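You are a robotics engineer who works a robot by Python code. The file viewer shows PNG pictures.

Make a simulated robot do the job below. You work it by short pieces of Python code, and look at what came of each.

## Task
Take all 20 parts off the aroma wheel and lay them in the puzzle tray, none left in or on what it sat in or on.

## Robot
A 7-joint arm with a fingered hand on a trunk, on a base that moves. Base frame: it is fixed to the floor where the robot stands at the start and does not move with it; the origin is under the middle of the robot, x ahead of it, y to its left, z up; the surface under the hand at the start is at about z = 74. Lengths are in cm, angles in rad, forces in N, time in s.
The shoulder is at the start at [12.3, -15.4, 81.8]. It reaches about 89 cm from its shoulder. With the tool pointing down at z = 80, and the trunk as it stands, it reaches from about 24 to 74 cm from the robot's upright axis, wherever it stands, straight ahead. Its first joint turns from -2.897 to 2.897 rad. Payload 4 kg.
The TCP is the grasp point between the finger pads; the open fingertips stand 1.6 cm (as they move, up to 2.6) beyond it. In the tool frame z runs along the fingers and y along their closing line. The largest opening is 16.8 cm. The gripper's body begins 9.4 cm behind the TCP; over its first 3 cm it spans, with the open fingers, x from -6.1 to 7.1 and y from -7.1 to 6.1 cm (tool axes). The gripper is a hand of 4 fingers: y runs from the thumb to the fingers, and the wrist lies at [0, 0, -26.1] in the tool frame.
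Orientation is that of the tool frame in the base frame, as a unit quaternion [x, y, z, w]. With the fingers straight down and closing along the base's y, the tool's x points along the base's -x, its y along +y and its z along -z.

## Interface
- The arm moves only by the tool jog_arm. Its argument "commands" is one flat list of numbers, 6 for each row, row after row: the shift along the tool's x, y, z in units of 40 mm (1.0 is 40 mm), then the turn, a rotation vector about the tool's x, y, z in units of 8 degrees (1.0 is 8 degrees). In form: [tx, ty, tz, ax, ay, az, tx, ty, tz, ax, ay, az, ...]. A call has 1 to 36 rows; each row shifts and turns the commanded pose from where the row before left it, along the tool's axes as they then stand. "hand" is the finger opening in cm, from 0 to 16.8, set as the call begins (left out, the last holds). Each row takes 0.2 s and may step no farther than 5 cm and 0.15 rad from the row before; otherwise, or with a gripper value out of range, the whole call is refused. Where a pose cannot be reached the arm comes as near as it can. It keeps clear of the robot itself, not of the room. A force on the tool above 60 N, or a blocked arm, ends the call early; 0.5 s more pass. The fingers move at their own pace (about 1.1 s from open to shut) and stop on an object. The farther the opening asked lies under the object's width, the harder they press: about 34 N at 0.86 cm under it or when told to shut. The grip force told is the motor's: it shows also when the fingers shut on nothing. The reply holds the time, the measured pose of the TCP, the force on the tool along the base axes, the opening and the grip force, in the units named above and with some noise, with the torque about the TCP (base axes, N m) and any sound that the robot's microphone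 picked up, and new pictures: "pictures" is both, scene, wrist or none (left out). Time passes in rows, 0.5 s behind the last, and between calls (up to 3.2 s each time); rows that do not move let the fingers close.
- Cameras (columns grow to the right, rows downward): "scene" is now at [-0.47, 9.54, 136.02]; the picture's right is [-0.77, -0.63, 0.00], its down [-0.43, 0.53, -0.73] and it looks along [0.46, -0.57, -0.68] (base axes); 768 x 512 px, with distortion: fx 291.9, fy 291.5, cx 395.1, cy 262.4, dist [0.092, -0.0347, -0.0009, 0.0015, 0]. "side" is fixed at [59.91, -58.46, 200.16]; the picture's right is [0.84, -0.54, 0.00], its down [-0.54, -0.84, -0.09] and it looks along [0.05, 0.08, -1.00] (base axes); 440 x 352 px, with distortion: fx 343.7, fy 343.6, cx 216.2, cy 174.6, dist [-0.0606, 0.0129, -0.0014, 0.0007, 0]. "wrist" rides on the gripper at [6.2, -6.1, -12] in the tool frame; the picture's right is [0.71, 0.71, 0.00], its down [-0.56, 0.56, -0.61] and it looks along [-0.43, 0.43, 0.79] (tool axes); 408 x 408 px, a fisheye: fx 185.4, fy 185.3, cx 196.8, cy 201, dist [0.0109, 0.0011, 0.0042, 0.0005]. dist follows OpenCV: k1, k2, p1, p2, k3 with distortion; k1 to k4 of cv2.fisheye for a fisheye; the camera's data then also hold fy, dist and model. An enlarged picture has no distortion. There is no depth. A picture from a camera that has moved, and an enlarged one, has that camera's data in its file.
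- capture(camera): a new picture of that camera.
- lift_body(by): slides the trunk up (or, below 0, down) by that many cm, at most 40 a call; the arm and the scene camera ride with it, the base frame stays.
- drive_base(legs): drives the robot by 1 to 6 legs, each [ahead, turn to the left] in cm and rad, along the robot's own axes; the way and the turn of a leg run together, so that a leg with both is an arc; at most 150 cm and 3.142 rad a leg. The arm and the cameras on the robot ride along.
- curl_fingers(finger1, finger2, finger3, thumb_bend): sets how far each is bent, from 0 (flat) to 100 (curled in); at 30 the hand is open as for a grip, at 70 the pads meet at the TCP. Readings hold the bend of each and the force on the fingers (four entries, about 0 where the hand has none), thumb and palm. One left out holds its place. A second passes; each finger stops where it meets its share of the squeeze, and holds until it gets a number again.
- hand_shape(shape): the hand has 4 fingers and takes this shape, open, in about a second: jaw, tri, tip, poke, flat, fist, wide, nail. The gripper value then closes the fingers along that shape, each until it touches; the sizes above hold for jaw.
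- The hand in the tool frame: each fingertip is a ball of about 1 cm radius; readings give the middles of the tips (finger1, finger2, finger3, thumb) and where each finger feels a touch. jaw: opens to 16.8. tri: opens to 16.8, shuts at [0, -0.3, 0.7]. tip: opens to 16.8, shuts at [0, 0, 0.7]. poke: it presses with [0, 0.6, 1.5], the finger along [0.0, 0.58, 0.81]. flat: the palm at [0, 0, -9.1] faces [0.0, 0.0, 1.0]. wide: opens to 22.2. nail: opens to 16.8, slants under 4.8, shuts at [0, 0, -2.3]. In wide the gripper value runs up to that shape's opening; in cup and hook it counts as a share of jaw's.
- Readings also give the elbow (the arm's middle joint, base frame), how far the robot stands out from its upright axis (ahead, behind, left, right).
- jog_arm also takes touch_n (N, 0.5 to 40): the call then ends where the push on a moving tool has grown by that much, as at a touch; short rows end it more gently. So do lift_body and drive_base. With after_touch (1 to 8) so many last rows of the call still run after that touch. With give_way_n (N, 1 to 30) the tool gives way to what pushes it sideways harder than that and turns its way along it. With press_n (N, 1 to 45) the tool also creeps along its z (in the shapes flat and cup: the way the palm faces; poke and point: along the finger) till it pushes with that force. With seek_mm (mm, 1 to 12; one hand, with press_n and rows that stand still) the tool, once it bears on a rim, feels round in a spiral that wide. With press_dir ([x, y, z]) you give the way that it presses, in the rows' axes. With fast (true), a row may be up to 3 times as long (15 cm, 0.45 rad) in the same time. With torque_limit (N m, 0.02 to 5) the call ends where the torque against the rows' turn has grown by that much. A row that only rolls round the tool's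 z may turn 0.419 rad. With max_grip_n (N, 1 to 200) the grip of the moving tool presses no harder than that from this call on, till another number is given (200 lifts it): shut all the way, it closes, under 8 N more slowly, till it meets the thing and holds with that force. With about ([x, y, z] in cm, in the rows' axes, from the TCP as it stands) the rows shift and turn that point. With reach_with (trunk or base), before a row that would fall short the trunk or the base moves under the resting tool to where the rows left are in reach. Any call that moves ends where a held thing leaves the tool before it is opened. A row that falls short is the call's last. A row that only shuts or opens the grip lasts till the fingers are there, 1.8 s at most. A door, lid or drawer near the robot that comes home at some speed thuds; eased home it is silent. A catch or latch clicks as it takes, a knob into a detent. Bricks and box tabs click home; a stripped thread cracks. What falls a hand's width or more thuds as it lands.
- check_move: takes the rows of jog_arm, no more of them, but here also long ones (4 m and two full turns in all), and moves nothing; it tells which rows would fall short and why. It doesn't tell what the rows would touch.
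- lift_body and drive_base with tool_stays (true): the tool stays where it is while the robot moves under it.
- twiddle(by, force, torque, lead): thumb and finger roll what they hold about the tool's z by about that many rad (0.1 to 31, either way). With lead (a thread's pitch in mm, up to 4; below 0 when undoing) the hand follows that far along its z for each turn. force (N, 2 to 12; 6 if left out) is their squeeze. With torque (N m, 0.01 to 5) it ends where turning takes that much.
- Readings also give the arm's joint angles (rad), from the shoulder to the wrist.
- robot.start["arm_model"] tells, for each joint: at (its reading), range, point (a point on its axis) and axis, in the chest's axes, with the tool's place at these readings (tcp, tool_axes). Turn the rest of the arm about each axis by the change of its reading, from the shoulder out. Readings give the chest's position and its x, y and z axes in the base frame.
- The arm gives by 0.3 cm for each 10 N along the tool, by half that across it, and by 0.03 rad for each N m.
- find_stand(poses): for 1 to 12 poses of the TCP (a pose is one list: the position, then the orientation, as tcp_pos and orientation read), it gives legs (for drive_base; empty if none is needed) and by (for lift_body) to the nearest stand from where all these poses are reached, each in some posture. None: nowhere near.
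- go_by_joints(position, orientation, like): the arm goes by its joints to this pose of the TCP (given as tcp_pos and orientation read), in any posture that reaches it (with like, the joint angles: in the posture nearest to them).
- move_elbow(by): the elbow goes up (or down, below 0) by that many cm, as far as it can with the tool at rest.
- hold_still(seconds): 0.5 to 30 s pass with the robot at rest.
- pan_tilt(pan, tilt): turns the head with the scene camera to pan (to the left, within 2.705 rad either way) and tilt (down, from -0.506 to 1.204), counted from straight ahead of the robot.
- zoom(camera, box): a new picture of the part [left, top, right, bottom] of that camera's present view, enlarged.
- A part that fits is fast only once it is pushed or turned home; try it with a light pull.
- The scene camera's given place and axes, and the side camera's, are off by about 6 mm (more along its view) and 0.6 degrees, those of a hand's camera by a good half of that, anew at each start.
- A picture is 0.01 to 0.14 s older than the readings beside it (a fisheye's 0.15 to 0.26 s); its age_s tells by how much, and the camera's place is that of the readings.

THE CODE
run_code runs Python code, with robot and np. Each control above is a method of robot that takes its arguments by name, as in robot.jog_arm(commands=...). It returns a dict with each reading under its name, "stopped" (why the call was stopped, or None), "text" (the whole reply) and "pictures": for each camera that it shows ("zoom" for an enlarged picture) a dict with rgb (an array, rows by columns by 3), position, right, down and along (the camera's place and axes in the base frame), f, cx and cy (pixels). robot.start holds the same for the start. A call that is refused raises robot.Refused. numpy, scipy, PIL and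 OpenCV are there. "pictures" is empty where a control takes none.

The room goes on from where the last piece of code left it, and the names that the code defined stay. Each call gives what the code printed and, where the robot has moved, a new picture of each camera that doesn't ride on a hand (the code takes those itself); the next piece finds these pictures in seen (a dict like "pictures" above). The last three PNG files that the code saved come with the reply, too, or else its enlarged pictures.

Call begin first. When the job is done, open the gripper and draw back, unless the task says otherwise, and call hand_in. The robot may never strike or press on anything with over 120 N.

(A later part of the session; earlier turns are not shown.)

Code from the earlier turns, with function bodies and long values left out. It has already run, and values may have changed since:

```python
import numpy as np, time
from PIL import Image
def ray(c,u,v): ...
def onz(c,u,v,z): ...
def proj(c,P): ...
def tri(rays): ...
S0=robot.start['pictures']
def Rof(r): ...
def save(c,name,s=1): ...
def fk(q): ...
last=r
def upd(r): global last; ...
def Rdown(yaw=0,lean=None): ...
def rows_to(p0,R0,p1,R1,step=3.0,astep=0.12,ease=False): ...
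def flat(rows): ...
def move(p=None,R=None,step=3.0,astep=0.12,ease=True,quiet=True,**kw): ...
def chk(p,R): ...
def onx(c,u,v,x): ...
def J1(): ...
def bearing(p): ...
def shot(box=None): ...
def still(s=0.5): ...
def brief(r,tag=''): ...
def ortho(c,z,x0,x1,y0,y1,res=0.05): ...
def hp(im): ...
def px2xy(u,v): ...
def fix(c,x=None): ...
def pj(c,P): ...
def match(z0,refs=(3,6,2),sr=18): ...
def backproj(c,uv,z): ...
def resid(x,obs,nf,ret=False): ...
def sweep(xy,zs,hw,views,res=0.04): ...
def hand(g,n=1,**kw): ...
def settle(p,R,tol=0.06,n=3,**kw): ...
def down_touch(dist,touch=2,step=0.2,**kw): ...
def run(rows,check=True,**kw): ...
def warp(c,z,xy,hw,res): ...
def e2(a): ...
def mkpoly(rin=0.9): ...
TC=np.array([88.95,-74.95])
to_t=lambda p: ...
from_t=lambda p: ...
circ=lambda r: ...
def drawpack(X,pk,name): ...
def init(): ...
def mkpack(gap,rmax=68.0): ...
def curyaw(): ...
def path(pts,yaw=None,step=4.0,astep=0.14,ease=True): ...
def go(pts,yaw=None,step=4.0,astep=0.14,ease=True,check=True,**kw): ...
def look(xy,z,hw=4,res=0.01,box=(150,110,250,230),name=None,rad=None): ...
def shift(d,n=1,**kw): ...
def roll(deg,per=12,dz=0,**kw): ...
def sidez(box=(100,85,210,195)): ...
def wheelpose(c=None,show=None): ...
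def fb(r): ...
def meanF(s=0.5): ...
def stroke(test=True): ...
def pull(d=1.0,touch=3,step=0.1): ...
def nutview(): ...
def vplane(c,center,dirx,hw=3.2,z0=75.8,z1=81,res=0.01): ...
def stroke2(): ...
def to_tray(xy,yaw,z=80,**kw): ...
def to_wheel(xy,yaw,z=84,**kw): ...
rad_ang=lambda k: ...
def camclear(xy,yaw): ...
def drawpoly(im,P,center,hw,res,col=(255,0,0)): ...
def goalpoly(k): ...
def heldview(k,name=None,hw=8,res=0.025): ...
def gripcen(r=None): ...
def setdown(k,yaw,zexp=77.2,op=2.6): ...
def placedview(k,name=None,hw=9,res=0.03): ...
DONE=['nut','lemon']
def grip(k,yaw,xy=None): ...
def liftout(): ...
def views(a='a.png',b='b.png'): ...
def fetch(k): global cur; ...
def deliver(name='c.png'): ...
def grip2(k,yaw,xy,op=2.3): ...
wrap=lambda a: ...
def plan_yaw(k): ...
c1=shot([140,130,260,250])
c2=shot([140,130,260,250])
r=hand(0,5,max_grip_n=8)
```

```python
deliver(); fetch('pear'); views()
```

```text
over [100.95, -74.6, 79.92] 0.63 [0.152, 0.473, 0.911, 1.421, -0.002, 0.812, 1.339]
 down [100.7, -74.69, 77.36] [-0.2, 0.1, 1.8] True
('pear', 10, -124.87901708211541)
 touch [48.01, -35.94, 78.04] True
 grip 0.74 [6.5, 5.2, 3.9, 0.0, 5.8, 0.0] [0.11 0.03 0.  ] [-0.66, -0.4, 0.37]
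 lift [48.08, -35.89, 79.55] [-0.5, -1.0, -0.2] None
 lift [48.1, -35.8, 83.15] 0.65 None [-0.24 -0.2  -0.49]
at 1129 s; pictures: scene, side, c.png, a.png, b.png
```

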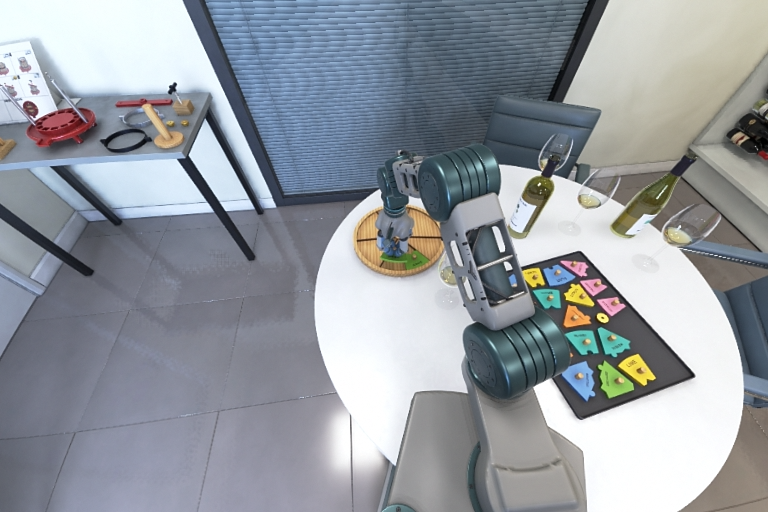

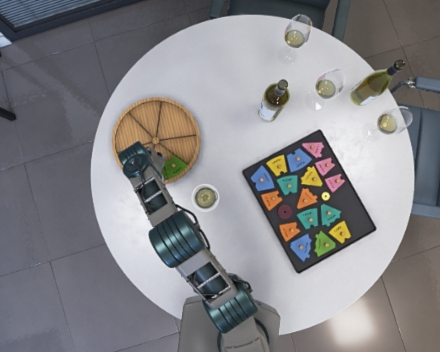

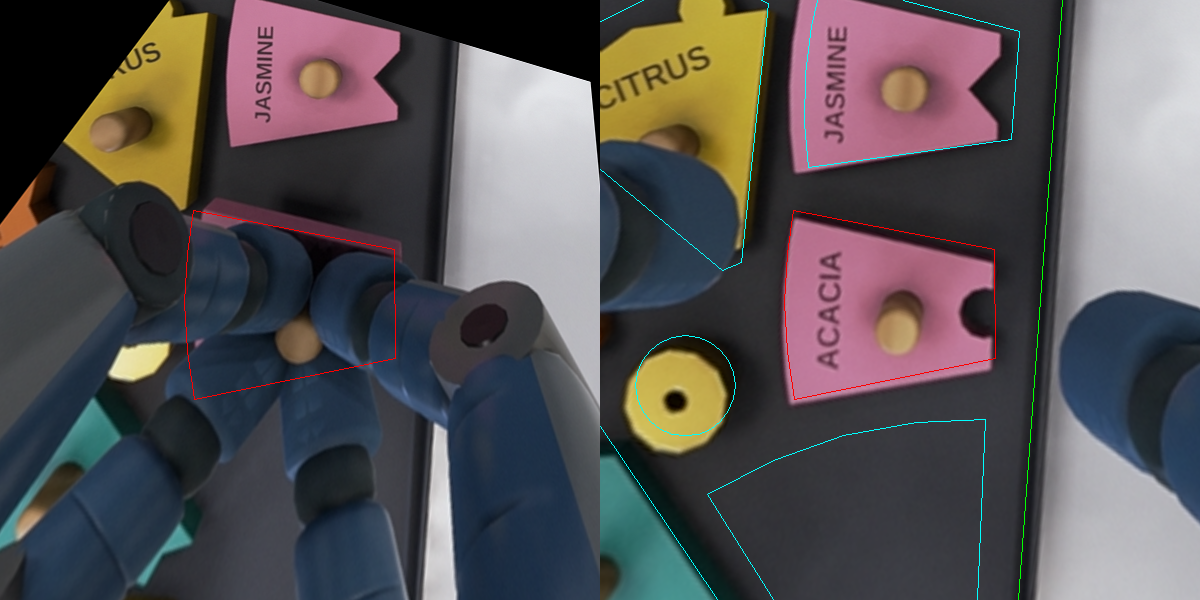

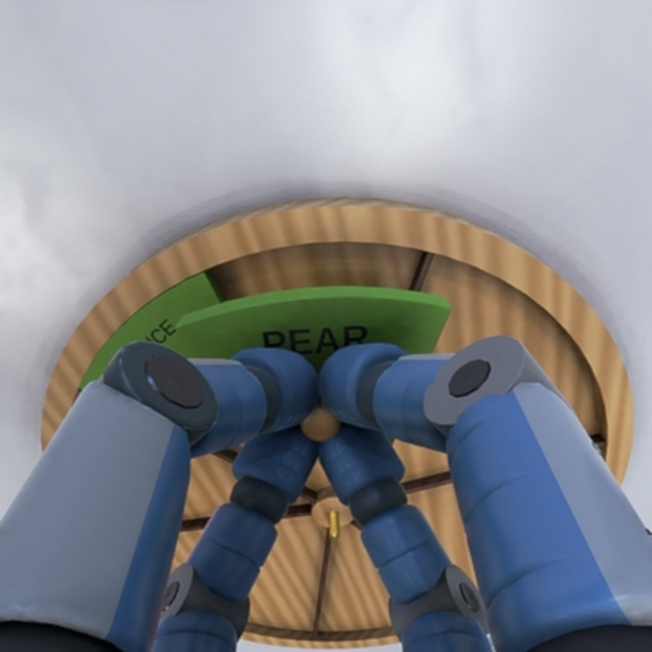

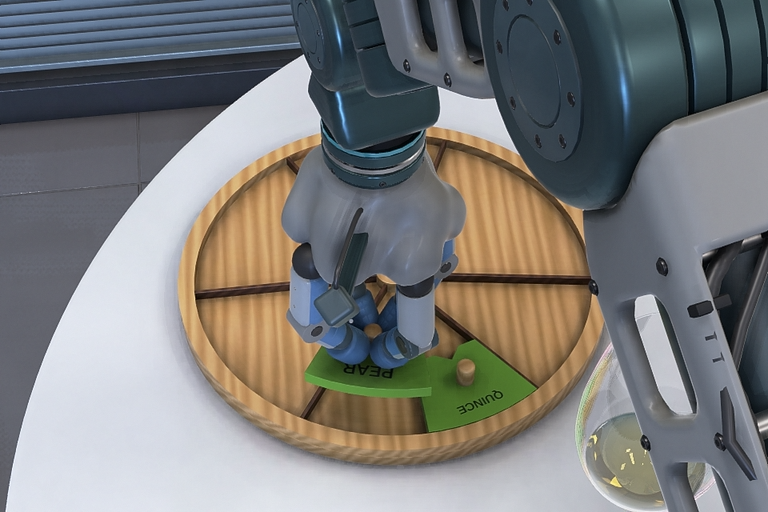

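```python
deliver(); fetch('quince'); views()
```

```text
over [100.21, -81.74, 80.06] 0.74 [0.29, 0.442, 0.812, 1.616, 0.002, 0.717, 0.752]
 down [99.85, -81.97, 77.31] [0.2, -0.5, 0.5] True
('quince', -80, -2.9063824523457242)
 touch [54.71, -37.61, 78.1] True
 grip 1.09 [6.6, 4.4, 6.7, 0.0, 6.1, 0.0] [ 0.04 -0.38  0.  ] [-0.43, -0.16, 0.17]
 lift [54.64, -37.71, 79.7] [0.6, 0.0, 0.2] None
 lift [54.61, -37.68, 83.29] 1.01 None [ 0.   -0.04 -0.43]
at 1168 s; pictures: scene, side, c.png, a.png, b.png
```

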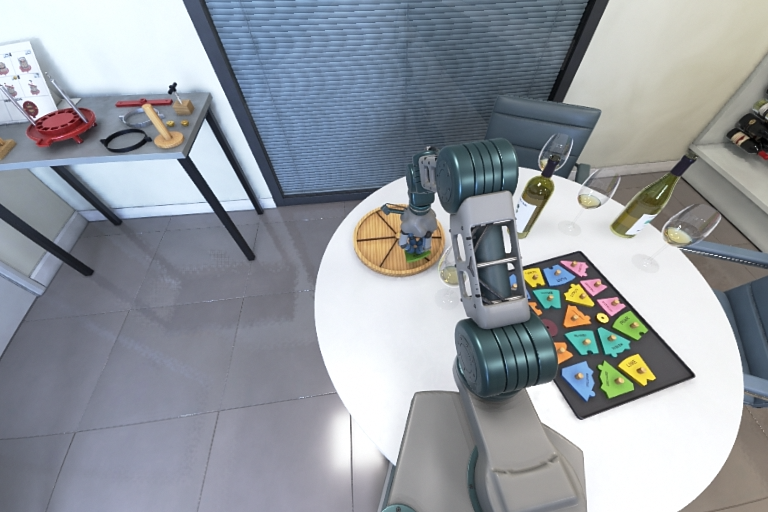

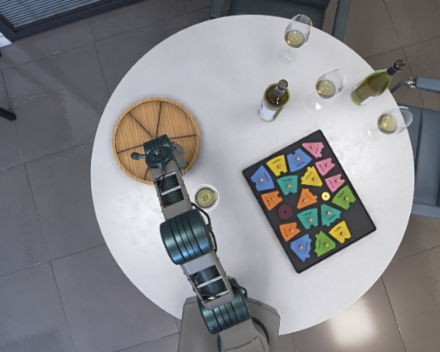

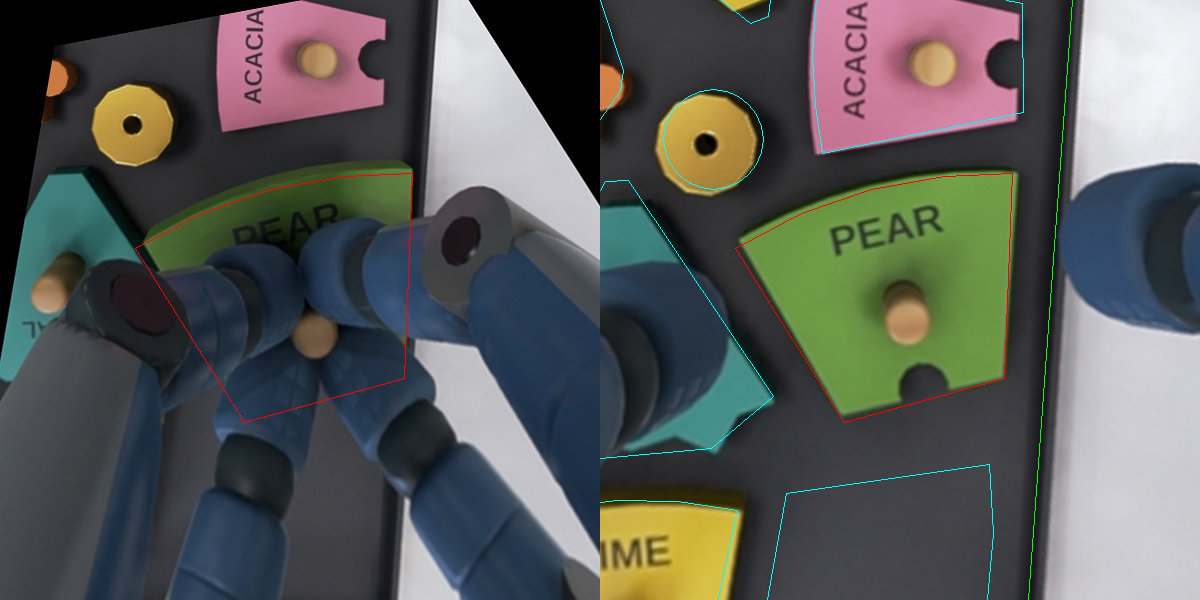

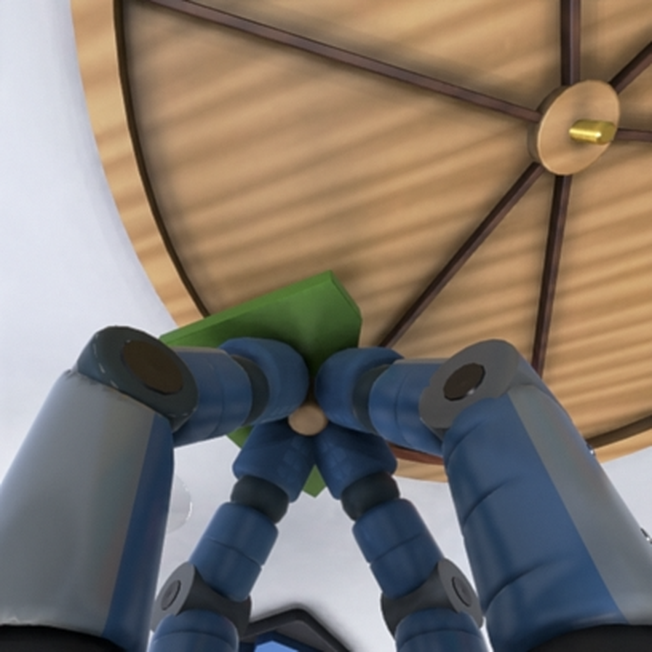

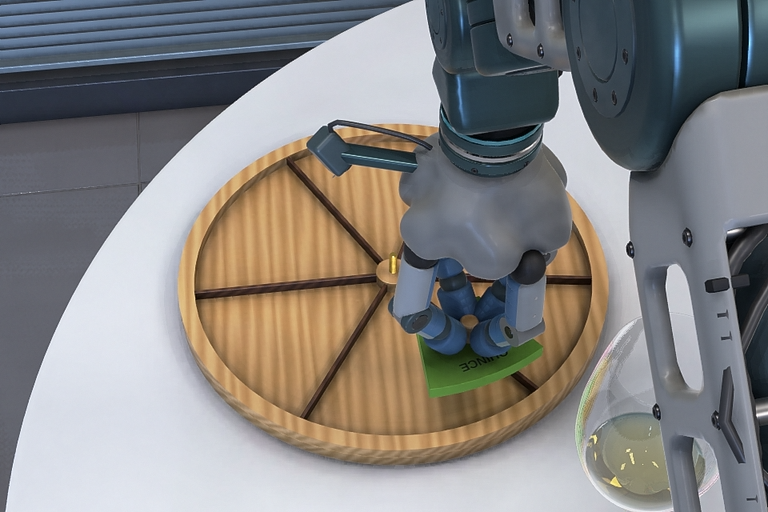

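```python
deliver()
p=last['tcp_pos']; go([[p[0],p[1],98],[88,-92,110]],-40); hand(16.8,3); brief(last); print(DONE,len(DONE))
still(2)
save(sidez([235,120,385,280]),'a.png',2.5)
save(sidez([100,85,230,215]),'b.png',2)
```

```text
over [99.39, -90.47, 79.65] 1.03 [0.728, 0.04, 0.723, 1.81, 0.002, 0.609, -1.414]
 down [99.38, -89.95, 77.27] [-0.3, -0.1, 0.7] True
 t 1189.7 p [87.97, -91.95, 110.0] q [0.343, 0.939, 0.002, 0.001] F [-0.2, -0.2, -0.5] gap 16.74 grip 0.2 stop None
   !! mean force: [-0.03, -0.31, -0.09]
['nut', 'lemon', 'lime', 'chalk', 'flint', 'mineral', 'citrus', 'cap', 'herbal', 'stone', 'orchard', 'thyme', 'fennel', 'apricot', 'peach', 'floral', 'jasmine', 'acacia', 'pear', 'quince'] 20
at 1192 s; pictures: scene, side, c.png, a.png, b.png
```

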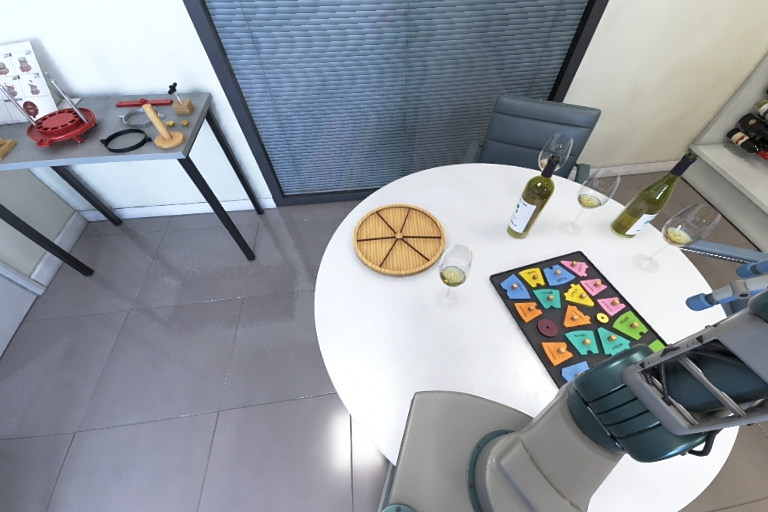

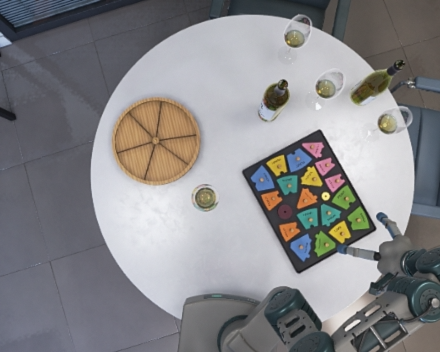

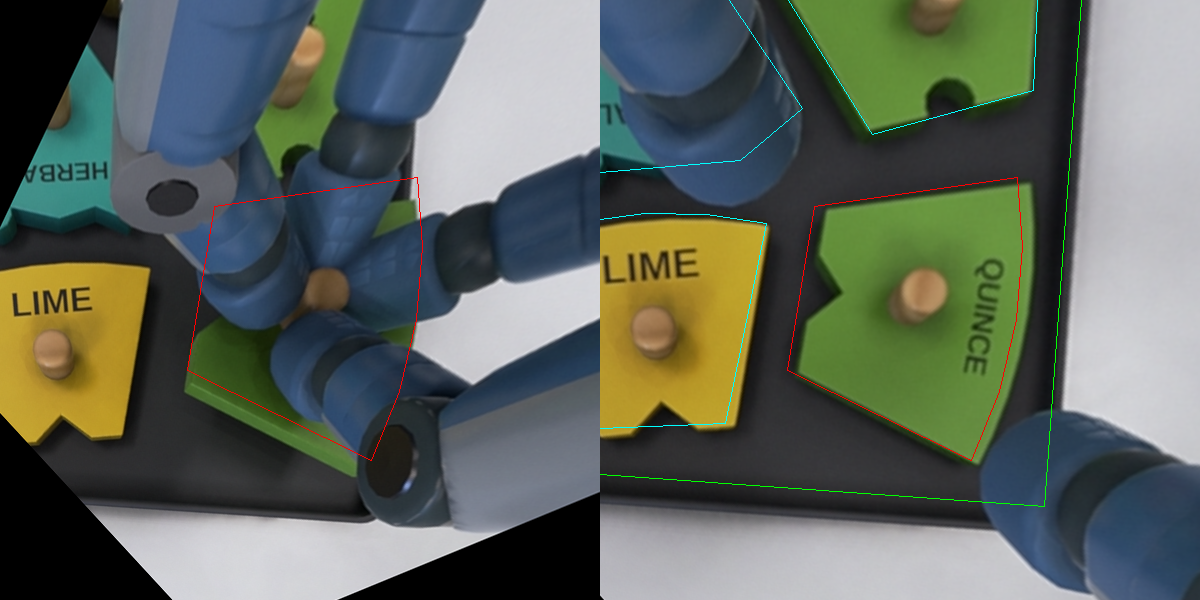

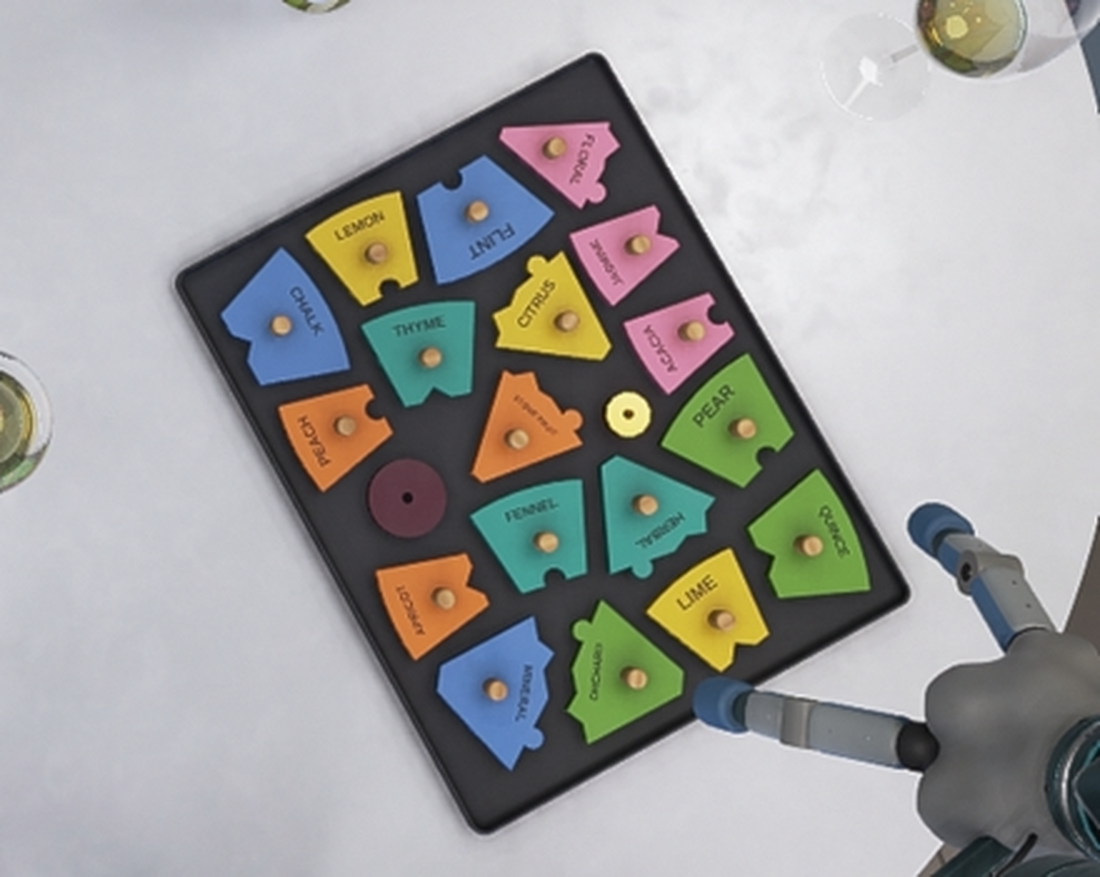

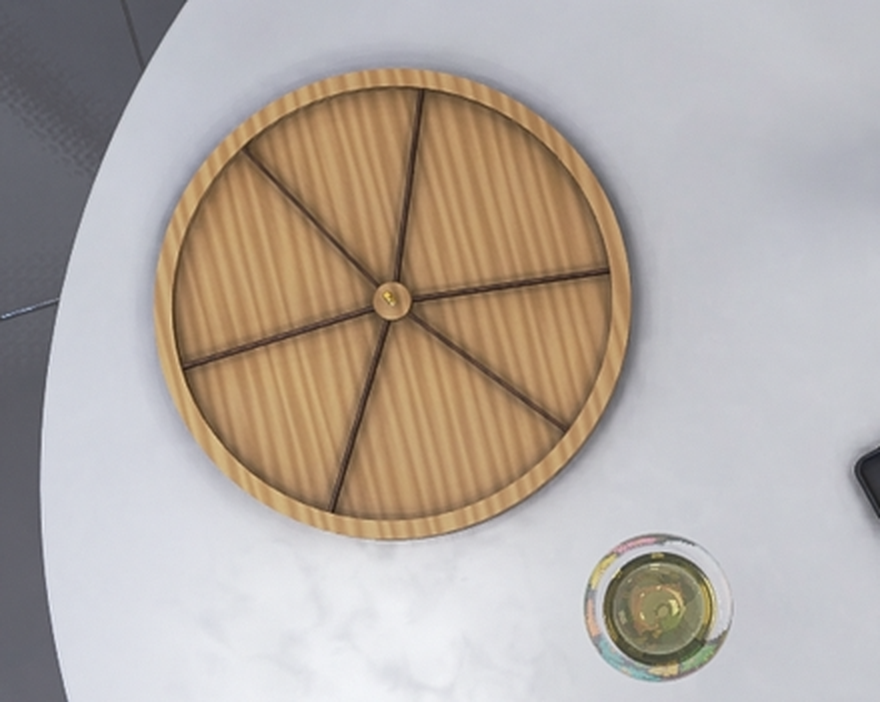

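```python
r=upd(robot.drive_base(legs=[[-28,0]])); brief(r); still(2)
e=robot.capture(camera='side')['pictures']['side']
Image.fromarray(np.hstack([S0['side']['rgb'],e['rgb']])).resize((1760,704),Image.LANCZOS).save('a.png')
sc=robot.capture(camera='scene')['pictures']['scene']; p=proj(sc,[[*TC,75]])[0]
save(robot.zoom(camera='scene',box=[int(p[0]-100),int(p[1]-70),int(p[0]+100),int(p[1]+70)])['pictures']['zoom'],'b.png',1.4)
```

```text
t 1193.8 p [70.09, -113.14, 110.1] q [0.342, 0.94, 0.002, 0.0] F [-0.3, 0.2, 0.2] gap 16.74 grip 0.0 stop None
at 1196 s; pictures: scene, side, a.png, b.png
```

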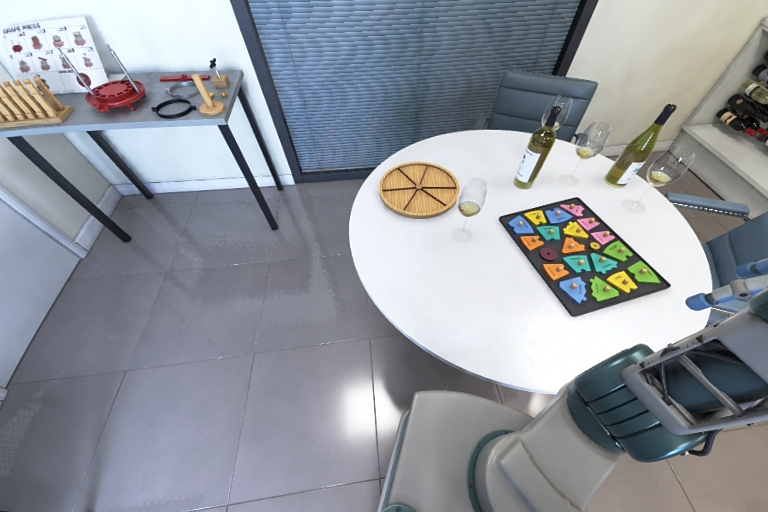

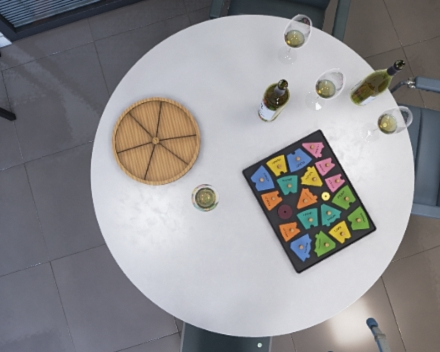

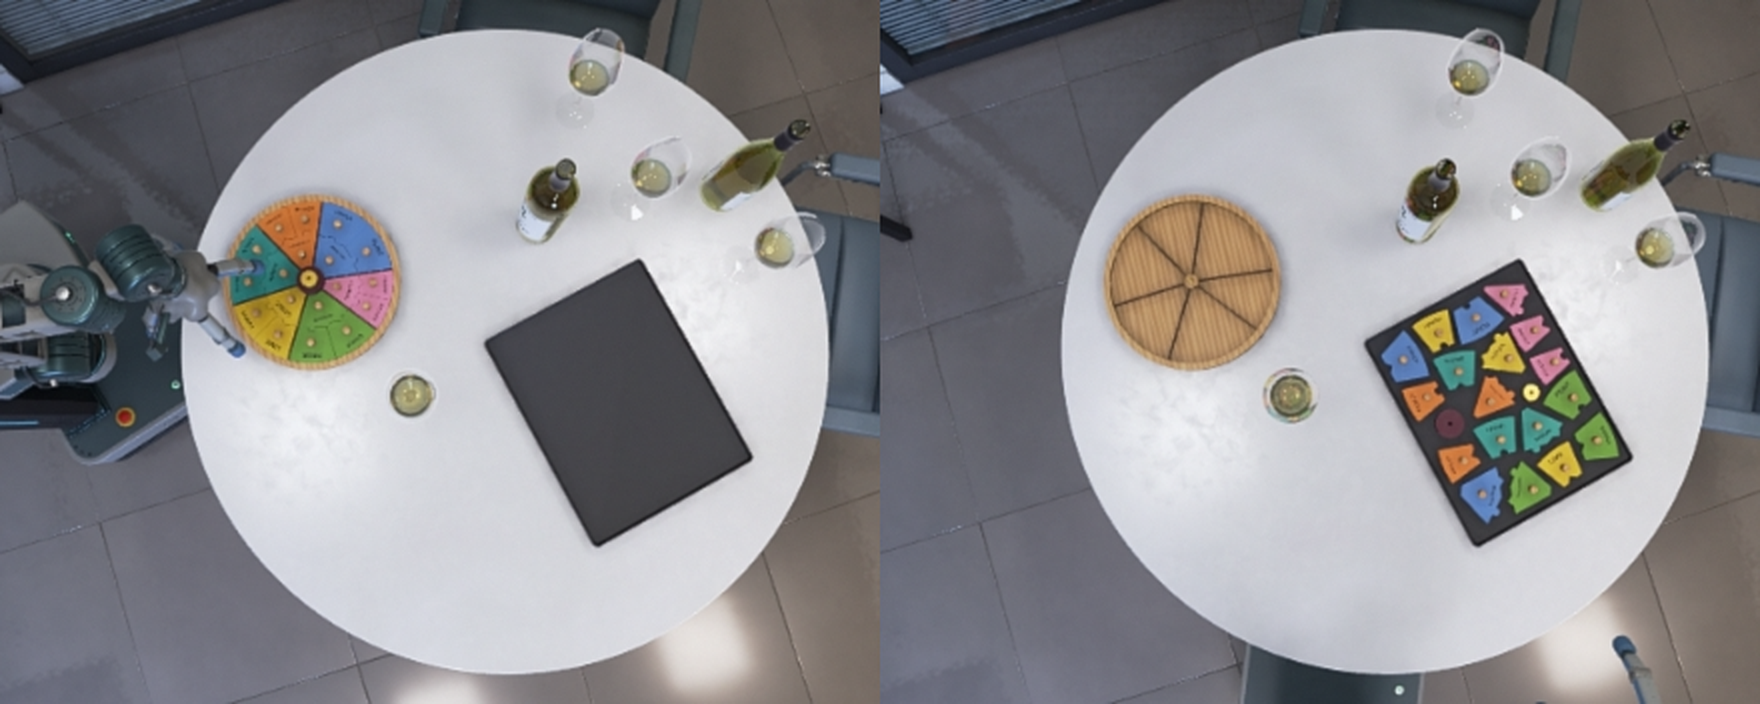

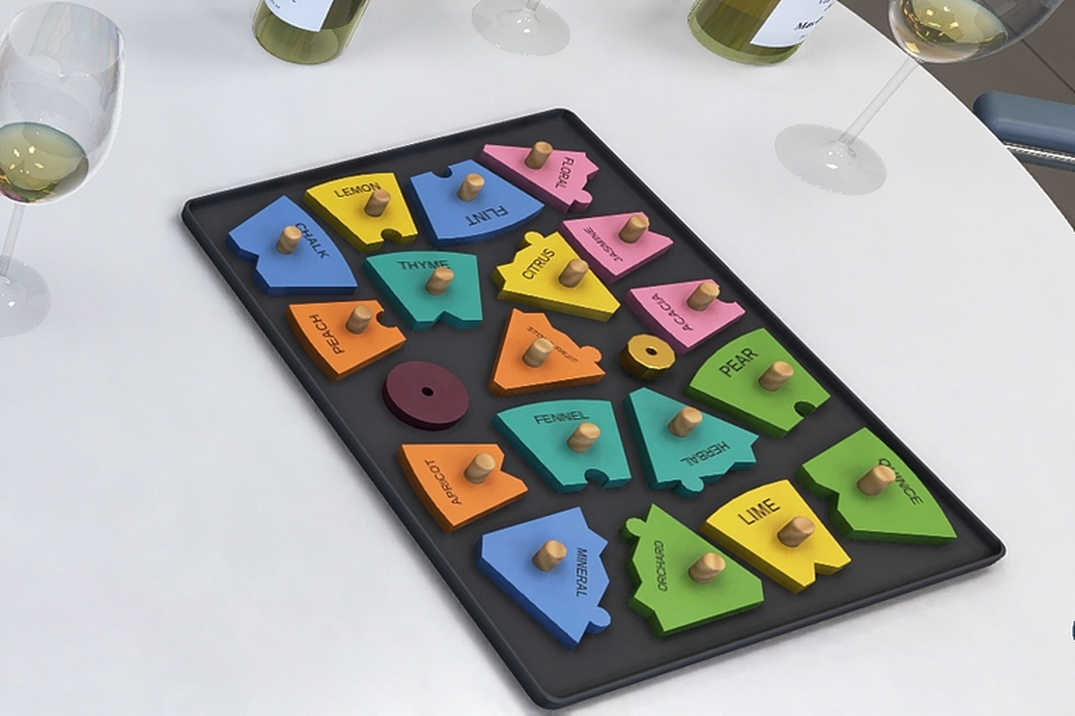

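Request:
hand_in()

```text
Handed in.
```

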